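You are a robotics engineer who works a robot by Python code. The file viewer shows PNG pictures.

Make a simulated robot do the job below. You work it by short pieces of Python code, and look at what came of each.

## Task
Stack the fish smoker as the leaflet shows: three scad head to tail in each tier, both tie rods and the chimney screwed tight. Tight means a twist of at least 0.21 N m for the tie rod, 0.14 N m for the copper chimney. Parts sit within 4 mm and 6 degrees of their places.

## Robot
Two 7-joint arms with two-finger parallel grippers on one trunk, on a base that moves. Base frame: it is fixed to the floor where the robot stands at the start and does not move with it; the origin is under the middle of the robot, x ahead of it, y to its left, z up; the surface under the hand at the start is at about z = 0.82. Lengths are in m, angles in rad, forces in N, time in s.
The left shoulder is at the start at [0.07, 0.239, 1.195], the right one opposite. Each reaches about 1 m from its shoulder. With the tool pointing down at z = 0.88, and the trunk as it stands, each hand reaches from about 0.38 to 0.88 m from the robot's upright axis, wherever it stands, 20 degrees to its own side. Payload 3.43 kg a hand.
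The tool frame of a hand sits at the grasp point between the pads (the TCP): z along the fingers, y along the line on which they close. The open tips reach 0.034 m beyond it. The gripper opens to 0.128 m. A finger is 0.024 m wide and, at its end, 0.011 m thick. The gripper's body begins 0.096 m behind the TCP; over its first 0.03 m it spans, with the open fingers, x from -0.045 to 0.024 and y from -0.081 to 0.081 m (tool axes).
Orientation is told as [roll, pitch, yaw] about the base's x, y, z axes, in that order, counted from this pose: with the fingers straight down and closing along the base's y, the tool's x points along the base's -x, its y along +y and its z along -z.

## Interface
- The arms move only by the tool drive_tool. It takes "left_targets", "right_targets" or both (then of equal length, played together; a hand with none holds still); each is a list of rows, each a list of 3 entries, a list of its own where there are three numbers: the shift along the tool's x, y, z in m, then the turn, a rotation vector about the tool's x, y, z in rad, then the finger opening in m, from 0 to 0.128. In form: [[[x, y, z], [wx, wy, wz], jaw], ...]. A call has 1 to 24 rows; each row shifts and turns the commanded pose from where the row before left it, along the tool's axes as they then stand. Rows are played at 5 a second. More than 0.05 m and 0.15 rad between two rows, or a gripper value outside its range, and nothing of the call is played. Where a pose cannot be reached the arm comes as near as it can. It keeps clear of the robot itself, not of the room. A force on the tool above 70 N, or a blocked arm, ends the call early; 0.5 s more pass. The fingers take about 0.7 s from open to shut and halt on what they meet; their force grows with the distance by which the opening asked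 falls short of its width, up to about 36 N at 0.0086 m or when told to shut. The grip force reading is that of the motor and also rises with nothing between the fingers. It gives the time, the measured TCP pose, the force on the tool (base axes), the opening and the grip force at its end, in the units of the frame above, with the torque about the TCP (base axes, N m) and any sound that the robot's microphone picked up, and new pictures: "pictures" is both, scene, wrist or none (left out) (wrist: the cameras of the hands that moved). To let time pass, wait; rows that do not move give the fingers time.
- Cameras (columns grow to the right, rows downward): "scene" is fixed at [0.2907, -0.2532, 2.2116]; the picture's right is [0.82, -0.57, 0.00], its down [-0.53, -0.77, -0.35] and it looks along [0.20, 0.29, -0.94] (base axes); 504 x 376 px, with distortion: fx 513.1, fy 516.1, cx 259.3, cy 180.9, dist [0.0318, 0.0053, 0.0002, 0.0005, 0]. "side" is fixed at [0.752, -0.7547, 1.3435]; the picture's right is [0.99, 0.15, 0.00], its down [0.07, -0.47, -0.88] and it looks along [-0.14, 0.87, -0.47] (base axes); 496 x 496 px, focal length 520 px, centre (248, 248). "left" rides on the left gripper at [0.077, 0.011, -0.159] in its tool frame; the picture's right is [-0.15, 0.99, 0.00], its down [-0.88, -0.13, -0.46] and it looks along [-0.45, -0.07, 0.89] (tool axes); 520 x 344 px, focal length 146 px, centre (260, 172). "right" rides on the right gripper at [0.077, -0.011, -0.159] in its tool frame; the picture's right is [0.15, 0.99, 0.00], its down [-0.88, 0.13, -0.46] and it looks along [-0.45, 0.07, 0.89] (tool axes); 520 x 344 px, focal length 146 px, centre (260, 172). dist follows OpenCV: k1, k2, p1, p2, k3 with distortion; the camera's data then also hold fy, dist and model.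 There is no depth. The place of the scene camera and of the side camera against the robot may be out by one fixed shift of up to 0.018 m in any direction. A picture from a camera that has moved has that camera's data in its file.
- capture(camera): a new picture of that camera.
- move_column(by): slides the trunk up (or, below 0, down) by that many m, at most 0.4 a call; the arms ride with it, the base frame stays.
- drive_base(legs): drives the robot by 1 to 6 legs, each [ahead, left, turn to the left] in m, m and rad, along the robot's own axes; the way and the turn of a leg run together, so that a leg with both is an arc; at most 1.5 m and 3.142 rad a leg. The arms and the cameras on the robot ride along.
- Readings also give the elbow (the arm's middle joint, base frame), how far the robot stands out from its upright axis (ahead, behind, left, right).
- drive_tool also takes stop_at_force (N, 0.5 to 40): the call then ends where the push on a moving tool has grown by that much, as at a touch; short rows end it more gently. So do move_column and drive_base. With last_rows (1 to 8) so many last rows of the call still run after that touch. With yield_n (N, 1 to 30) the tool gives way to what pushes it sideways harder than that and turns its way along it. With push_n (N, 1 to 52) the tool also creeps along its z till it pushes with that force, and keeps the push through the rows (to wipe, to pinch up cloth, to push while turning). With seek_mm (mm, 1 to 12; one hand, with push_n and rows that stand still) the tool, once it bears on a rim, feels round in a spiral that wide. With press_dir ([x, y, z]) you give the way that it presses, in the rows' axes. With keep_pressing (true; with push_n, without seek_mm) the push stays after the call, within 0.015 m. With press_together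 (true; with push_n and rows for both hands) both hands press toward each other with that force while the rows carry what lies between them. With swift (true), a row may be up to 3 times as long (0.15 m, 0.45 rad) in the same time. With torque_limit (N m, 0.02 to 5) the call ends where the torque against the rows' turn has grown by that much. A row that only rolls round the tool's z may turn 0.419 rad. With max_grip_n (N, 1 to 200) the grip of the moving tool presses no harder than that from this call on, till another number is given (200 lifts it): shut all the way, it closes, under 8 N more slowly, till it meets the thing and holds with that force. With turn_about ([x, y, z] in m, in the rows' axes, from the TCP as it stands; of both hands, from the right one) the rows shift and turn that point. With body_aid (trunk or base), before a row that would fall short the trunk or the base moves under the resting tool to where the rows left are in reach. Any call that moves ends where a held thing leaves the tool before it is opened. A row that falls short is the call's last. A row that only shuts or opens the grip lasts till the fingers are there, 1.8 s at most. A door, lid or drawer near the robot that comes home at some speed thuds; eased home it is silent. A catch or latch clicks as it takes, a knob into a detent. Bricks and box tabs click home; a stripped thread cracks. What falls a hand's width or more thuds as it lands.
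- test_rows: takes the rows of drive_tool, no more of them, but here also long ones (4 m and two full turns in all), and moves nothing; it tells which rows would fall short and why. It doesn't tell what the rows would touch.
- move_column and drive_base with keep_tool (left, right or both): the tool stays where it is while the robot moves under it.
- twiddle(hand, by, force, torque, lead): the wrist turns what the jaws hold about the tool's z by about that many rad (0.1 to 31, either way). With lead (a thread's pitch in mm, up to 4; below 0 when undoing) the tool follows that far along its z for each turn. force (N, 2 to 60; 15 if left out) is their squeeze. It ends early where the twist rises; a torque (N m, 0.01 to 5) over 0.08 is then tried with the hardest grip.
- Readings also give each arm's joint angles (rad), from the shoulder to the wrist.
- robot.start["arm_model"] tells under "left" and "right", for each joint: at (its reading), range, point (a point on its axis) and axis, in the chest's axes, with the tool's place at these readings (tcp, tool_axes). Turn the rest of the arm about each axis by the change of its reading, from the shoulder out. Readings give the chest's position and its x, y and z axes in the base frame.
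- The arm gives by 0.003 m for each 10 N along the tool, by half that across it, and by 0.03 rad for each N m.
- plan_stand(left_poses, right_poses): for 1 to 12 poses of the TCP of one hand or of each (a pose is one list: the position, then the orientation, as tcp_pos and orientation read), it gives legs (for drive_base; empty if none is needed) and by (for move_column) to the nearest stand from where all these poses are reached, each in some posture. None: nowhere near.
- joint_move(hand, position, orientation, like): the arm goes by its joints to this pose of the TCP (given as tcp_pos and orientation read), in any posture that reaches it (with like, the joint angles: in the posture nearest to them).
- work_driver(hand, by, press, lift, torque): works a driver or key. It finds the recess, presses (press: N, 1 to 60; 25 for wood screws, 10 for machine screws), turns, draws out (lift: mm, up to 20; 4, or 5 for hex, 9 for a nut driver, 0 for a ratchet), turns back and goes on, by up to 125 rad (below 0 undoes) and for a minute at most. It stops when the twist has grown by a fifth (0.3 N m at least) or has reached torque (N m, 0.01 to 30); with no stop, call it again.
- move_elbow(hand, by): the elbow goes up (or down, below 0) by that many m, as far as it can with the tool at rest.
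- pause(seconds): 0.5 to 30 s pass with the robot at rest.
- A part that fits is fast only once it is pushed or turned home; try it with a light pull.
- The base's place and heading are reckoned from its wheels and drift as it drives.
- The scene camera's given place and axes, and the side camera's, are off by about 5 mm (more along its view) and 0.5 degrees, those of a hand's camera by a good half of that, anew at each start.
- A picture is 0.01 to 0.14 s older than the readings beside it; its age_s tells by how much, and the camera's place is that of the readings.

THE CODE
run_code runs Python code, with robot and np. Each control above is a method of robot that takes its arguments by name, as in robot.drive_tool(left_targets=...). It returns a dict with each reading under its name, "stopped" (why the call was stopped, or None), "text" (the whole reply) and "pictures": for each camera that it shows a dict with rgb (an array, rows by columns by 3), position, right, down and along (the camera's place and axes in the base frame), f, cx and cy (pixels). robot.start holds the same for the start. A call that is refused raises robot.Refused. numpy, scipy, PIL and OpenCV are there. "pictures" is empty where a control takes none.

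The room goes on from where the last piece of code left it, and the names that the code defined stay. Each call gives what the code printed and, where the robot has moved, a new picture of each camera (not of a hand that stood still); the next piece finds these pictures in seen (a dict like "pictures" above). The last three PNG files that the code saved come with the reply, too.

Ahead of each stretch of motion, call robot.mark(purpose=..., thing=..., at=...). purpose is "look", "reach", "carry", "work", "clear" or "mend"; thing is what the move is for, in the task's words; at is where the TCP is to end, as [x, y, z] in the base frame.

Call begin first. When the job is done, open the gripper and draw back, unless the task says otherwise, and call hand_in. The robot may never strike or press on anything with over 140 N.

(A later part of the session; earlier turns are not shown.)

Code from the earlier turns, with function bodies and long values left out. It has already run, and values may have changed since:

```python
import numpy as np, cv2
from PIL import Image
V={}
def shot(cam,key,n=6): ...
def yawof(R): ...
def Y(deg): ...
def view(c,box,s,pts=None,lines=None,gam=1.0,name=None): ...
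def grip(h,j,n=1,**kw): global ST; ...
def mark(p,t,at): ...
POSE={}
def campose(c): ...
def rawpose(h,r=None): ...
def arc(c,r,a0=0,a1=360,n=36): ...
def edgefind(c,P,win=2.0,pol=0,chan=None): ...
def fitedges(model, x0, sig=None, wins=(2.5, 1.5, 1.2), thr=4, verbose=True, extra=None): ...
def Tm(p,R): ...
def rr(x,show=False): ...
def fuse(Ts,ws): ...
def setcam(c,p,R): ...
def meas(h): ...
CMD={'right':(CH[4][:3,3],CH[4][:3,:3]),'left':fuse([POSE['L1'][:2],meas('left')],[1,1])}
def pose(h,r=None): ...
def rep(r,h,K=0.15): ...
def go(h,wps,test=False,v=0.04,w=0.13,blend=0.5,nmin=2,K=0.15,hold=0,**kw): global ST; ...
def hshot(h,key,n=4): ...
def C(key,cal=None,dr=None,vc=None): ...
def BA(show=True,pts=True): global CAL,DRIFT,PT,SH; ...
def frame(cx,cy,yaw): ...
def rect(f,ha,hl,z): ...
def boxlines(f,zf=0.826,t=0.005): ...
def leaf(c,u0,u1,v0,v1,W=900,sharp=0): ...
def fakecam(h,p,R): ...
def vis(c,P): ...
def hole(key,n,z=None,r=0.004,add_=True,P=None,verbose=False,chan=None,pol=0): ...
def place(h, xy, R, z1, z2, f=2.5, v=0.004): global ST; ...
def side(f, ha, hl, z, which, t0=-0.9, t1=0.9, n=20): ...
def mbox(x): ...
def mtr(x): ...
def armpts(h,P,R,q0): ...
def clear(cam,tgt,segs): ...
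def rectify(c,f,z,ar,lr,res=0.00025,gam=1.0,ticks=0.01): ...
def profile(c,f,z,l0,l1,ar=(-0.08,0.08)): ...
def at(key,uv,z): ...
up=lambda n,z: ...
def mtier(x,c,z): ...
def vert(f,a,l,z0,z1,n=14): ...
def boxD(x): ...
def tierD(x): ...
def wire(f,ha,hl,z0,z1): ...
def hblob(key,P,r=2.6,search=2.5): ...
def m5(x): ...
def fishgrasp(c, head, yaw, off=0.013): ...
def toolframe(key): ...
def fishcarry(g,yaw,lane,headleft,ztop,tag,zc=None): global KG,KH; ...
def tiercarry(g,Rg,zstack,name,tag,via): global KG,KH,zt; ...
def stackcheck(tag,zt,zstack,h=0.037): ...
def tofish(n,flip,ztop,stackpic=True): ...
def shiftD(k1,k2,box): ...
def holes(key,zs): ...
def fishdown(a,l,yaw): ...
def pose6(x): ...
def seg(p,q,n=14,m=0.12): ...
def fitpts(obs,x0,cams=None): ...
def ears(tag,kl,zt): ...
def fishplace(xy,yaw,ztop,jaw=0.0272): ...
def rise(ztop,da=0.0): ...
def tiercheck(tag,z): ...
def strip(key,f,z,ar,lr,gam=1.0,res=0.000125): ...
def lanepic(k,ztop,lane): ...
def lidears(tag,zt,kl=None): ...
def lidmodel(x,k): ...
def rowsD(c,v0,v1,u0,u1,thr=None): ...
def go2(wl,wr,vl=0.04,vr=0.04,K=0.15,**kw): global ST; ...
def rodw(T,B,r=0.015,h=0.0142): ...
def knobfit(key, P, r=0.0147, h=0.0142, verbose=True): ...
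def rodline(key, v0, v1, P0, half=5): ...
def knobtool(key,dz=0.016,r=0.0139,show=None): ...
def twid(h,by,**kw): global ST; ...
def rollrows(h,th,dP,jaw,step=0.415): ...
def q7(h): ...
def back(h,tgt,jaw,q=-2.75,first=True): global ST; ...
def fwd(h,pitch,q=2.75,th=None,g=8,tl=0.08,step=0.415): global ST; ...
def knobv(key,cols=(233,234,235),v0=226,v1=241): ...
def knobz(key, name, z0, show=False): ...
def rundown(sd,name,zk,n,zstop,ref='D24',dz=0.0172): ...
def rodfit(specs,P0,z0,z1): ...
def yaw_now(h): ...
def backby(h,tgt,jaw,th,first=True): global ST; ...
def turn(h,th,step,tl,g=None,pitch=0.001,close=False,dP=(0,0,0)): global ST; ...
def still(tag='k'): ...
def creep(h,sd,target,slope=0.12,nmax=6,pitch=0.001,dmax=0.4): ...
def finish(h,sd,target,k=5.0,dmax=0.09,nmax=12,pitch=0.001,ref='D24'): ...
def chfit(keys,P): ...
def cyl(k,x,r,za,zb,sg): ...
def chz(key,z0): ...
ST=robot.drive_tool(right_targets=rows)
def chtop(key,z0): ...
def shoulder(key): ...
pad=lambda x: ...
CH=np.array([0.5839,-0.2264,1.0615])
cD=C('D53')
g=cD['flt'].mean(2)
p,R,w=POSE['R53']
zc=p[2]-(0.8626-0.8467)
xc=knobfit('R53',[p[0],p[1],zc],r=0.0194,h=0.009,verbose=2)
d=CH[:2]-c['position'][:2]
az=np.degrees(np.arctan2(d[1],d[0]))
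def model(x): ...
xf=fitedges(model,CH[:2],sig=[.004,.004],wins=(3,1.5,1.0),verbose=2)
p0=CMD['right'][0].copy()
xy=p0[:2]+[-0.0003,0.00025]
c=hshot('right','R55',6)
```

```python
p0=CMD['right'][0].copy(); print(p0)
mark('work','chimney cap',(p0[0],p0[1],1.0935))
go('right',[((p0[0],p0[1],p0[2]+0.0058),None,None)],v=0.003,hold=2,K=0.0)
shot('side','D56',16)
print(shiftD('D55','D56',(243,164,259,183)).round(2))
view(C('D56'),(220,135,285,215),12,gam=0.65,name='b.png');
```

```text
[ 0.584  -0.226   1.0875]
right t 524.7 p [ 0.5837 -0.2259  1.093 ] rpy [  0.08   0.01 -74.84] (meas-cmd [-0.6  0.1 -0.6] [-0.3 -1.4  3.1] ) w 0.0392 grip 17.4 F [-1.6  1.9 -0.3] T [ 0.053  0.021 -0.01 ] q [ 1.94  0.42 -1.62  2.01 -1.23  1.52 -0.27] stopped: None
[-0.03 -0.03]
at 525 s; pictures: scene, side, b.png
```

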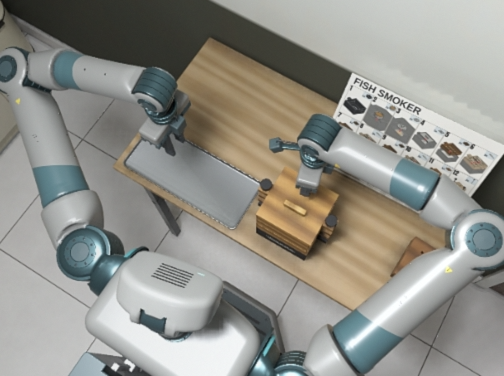

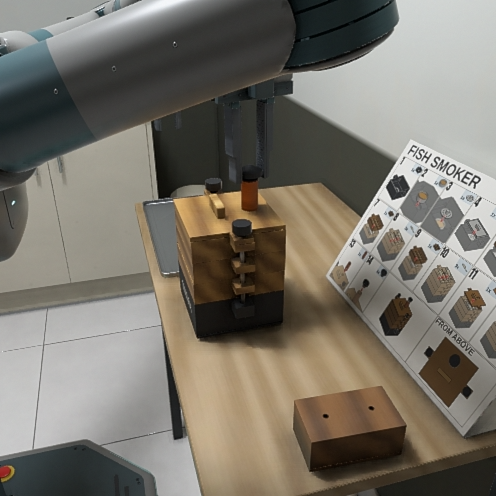

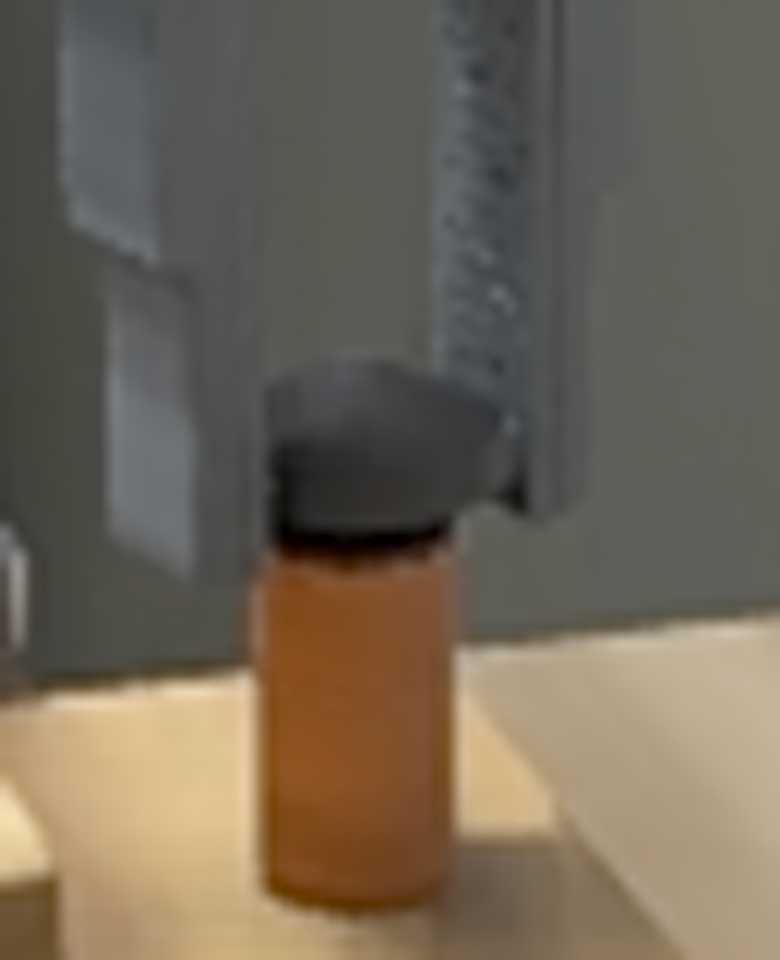

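```python
p0=CMD['right'][0].copy()
go('right',[((p0[0],p0[1],p0[2]+0.0015),None,None)],v=0.003,hold=2,K=0.0)
Fz=ST['right_contact_force'][2]
shot('side','D57',16); sh=shiftD('D55','D57',(243,164,259,183)); print('pull',Fz,'cap shift px',sh.round(2))
wp=[((p0[0],p0[1],1.150),None,0.06),((0.56,-0.32,1.165),Y(-60),0.07),((0.50,-0.50,1.16),Y(-35),0.07)]
go('right',wp,test=True)
if Fz<-1.5 and abs(sh[1])<0.3 and 'heard' not in ST['text']:
    mark('clear','chimney cap',(0.50,-0.50,1.16))
    grip('right',0.054)
    go('right',wp)
    shot('side','D58',24); shot('scene','S58',24); hshot('right','R58',8)
    view(C('D58'),(160,150,310,350),5,gam=0.7,name='a.png')
    view(C('S58'),(245,155,350,270),8,gam=0.8,name='b.png')
```

```text
right t 525.6 p [ 0.5837 -0.2263  1.094 ] rpy [  0.13   0.07 -74.84] (meas-cmd [-0.6 -0.6 -1.6] [ 2.5 -2.4  3.3] ) w 0.0392 grip 17.3 F [-2.   4.6 -1.2] T [ 0.089  0.005 -0.02 ] q [ 1.94  0.43 -1.62  2.01 -1.23  1.52 -0.27] stopped: None
pull -1.2 cap shift px [-0.   -0.03]
10 every row is in reach
at 526 s; pictures: scene, side
```

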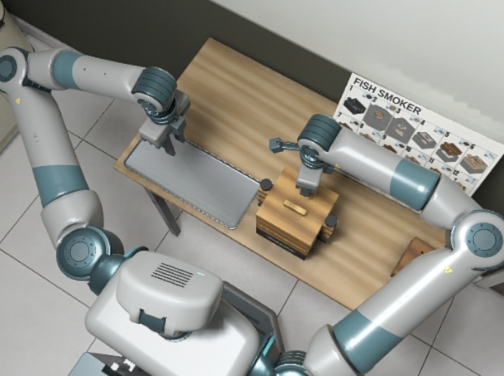

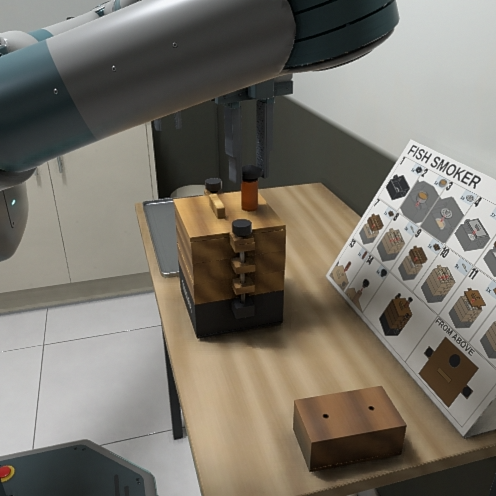

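```python
p0=CMD['right'][0].copy()
wp=[((p0[0],p0[1],1.158),None,0.06),((0.575,-0.31,1.195),Y(-70),0.07),((0.56,-0.44,1.21),Y(-55),0.07)]
go('right',wp,test=True)
mark('clear','chimney cap',(0.56,-0.44,1.21))
grip('right',0.055)
go('right',wp)
shot('side','D58',24); shot('scene','S58',24); hshot('right','R58',8)
view(C('D58'),(160,150,310,350),5,gam=0.7,name='a.png')
view(C('S58'),(245,155,350,270),8,gam=0.8,name='b.png');
```

```text
9 every row is in reach
right t 526.8 p [ 0.5836 -0.2262  1.0938] rpy [  0.07   0.06 -74.82] (meas-cmd [-0.7 -0.5 -2. ] [ 1.5 -0.6  3.9] ) w 0.0552 grip 0.0 F [0.1 0.7 0.5] T [ 0.005 -0.013 -0.02 ] q [ 1.94  0.42 -1.62  2.01 -1.23  1.52 -0.27] stopped: None
right t 529.9 p [ 0.5585 -0.4401  1.2099] rpy [  0.01  -0.06 -55.03] (meas-cmd [-3.  -0.2 -0.1] [-1.4 -1.5 -1.1] ) w 0.0699 grip 0.0 F [ 0.1 -0.  -0.2] T [-0.068  0.019 -0.03 ] q [ 2.11  0.9  -1.5   2.05 -1.04  1.83 -0.95] stopped: None
at 530 s; pictures: scene, right, side, a.png, b.png
```

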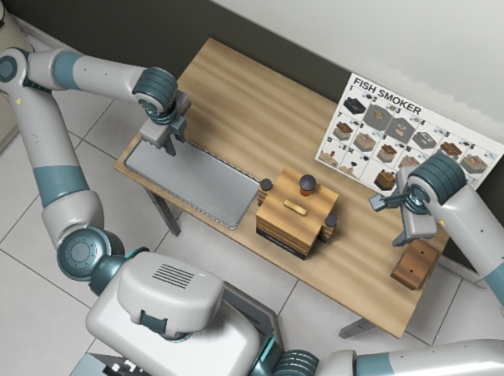

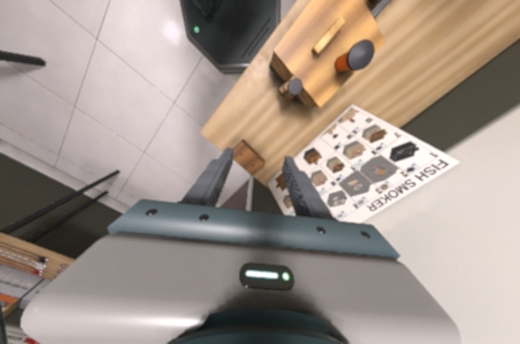

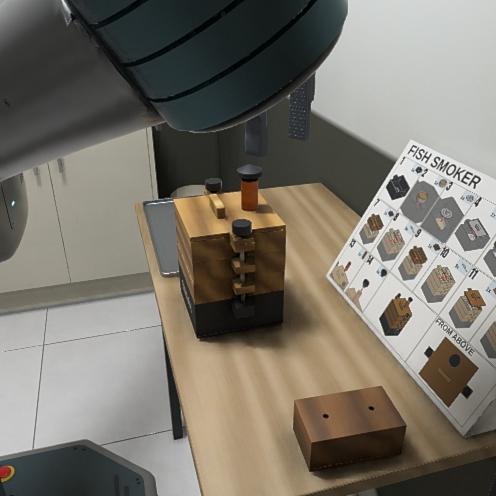

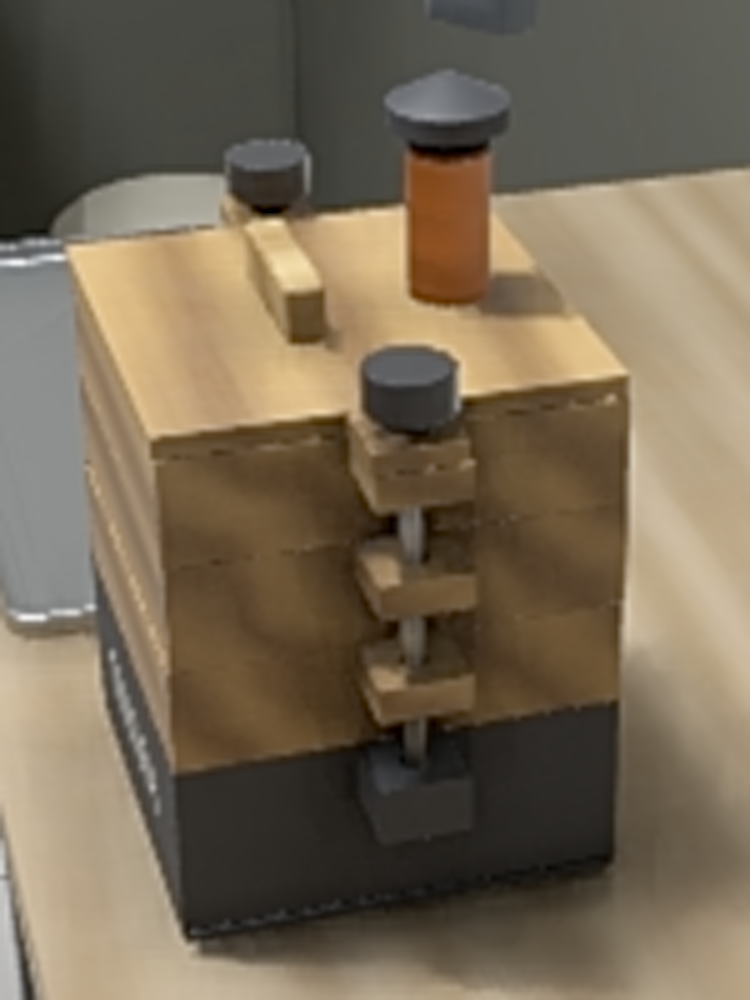

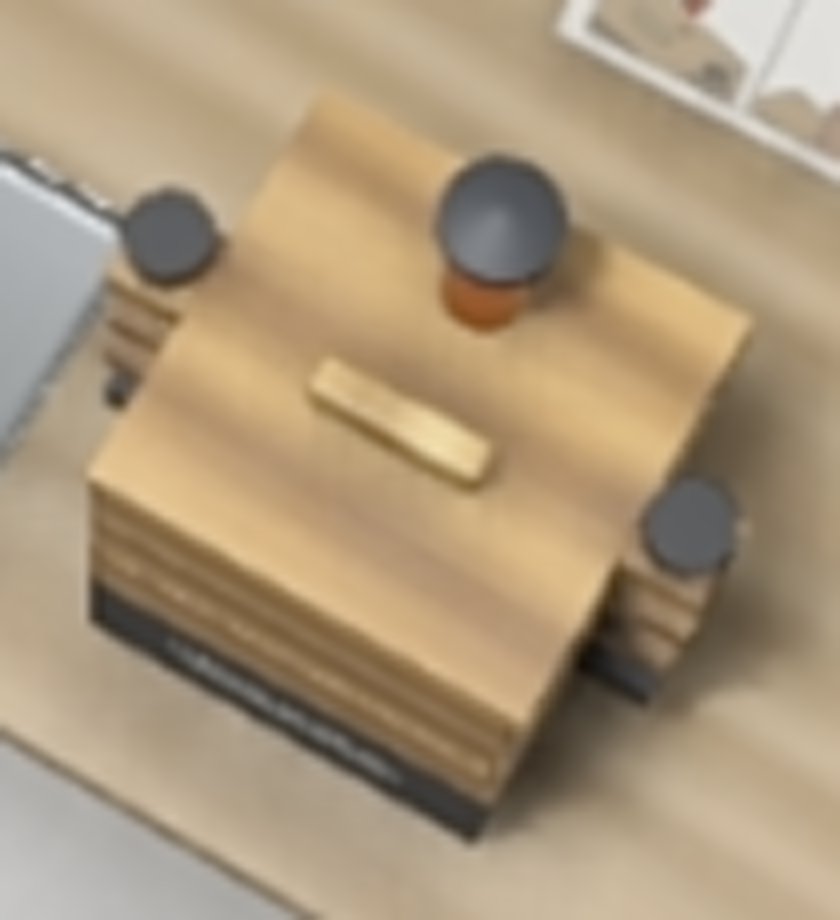

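```python
still('end')
print('chimney+cap shift since snap',shiftD('D57','D58',(240,178,260,210)).round(2))
print([k for k in V if k[0]=='D'][:4])
k0=[k for k in V if k[0]=='D'][0]
a=view(C('S0'),(100,20,504,376),2); b=view(C('S58'),(100,20,504,376),2)
Image.fromarray(np.hstack([a,b])).save('a.png')
a=view(C(k0),(100,120,496,496),2); b=view(C('D58'),(100,120,496,496),2)
Image.fromarray(np.hstack([a,b])).save('b.png')
view(C('D58'),(360,275,496,425),7,gam=0.8,name='c.png');
print(ST['text'])
```

```text
firebox [-0.02 -0.12] [0.   0.62] lid right [0.01 0.58] lid left [-0.    0.18]
chimney+cap shift since snap [0.   0.04]
['D0', 'D1', 'D2', 'D3']
time_s: 529.9
left_tcp_pos: [0.4179, 0.2905, 1.0986]
left_orientation: [-0.001, -0.001, -1.147]
left_contact_force: [-0.5, -0.9, -0.4]
left_torque: [0.03, 0.0, -0.01]
left_width: 0.0304
left_finger_force: 0.0
left_joint angles: [1.731, 1.037, -1.253, 2.375, 1.963, -1.819, -0.155]
left_elbow: [0.2113, 0.5415, 1.2417]
right_tcp_pos: [0.6867, -0.1826, 1.2112]
right_orientation: [0.001, -0.001, -0.552]
right_contact_force: [0.1, 0.0, -0.2]
right_torque: [-0.07, -0.01, -0.03]
right_width: 0.0699
right_finger_force: 0.0
right_joint angles: [2.11, 0.899, -1.504, 2.046, -1.04, 1.834, -0.951]
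right_elbow: [0.676, -0.5052, 1.3456]
right joints allow a turn about the tool's z of: [4.363, -2.094]
trunk travel left (down, up): [-0.673, 0.267]
robot x, y, heading: [0.1621, -0.1252, 0.408]
stands out: [0.525, 0.299, 0.668, 0.625]
chest position: [0.1676, -0.1218, 1.1921]
chest axes: [[0.9174, 0.3979, -0.0033], [-0.3979, 0.9174, -0.0002], [0.0029, 0.0015, 1.0]]
at 530 s; pictures: a.png, b.png, c.png
```

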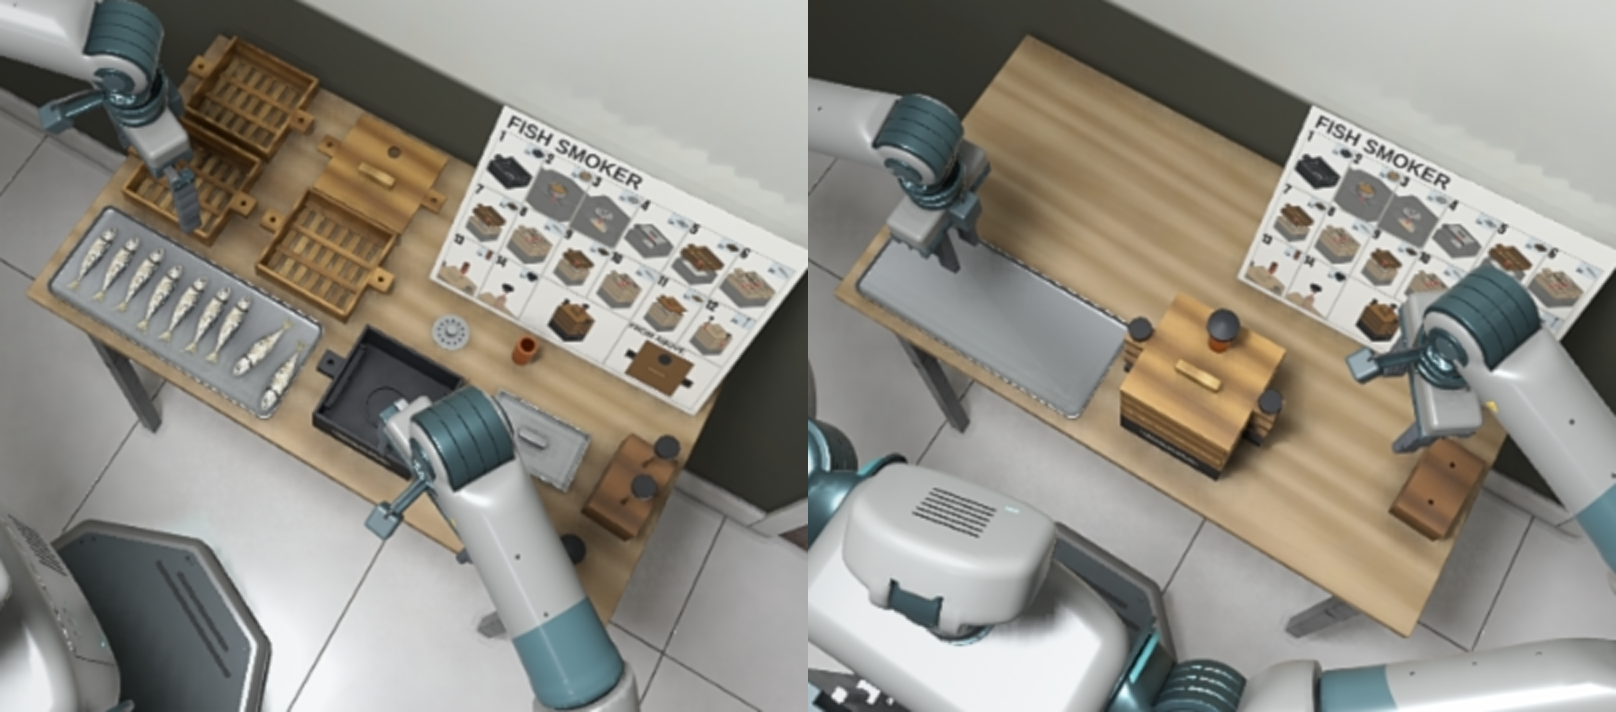

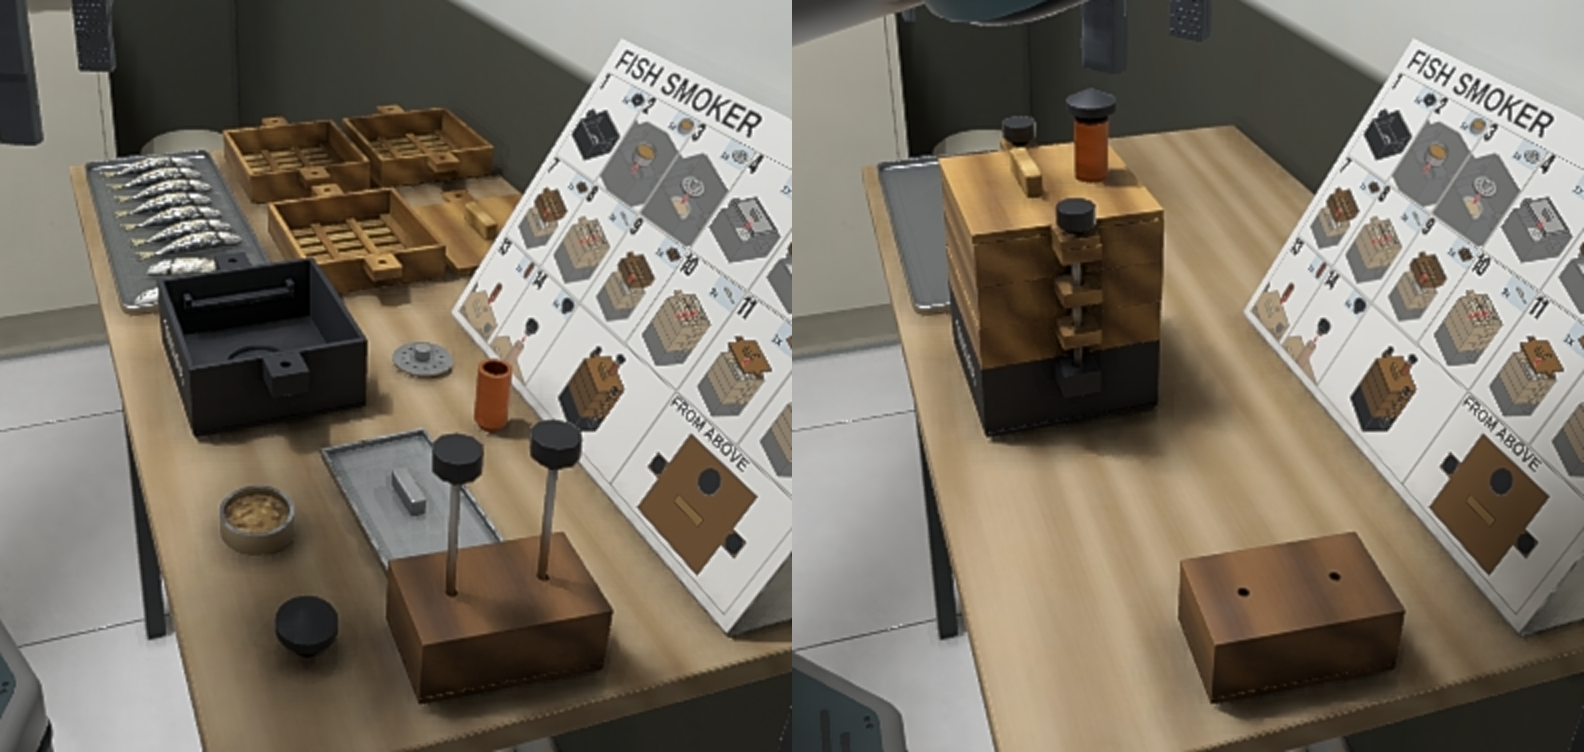

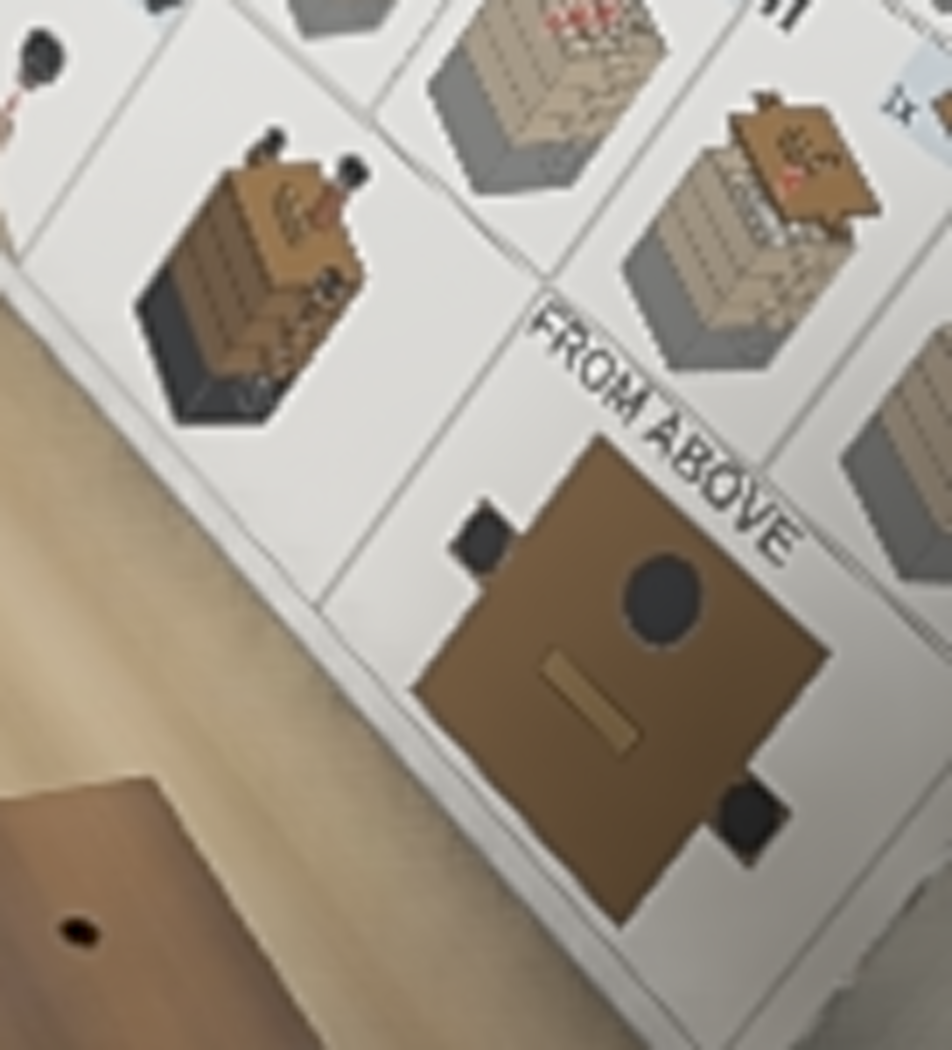

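Request:
hand_in()

```text
Handed in.
```

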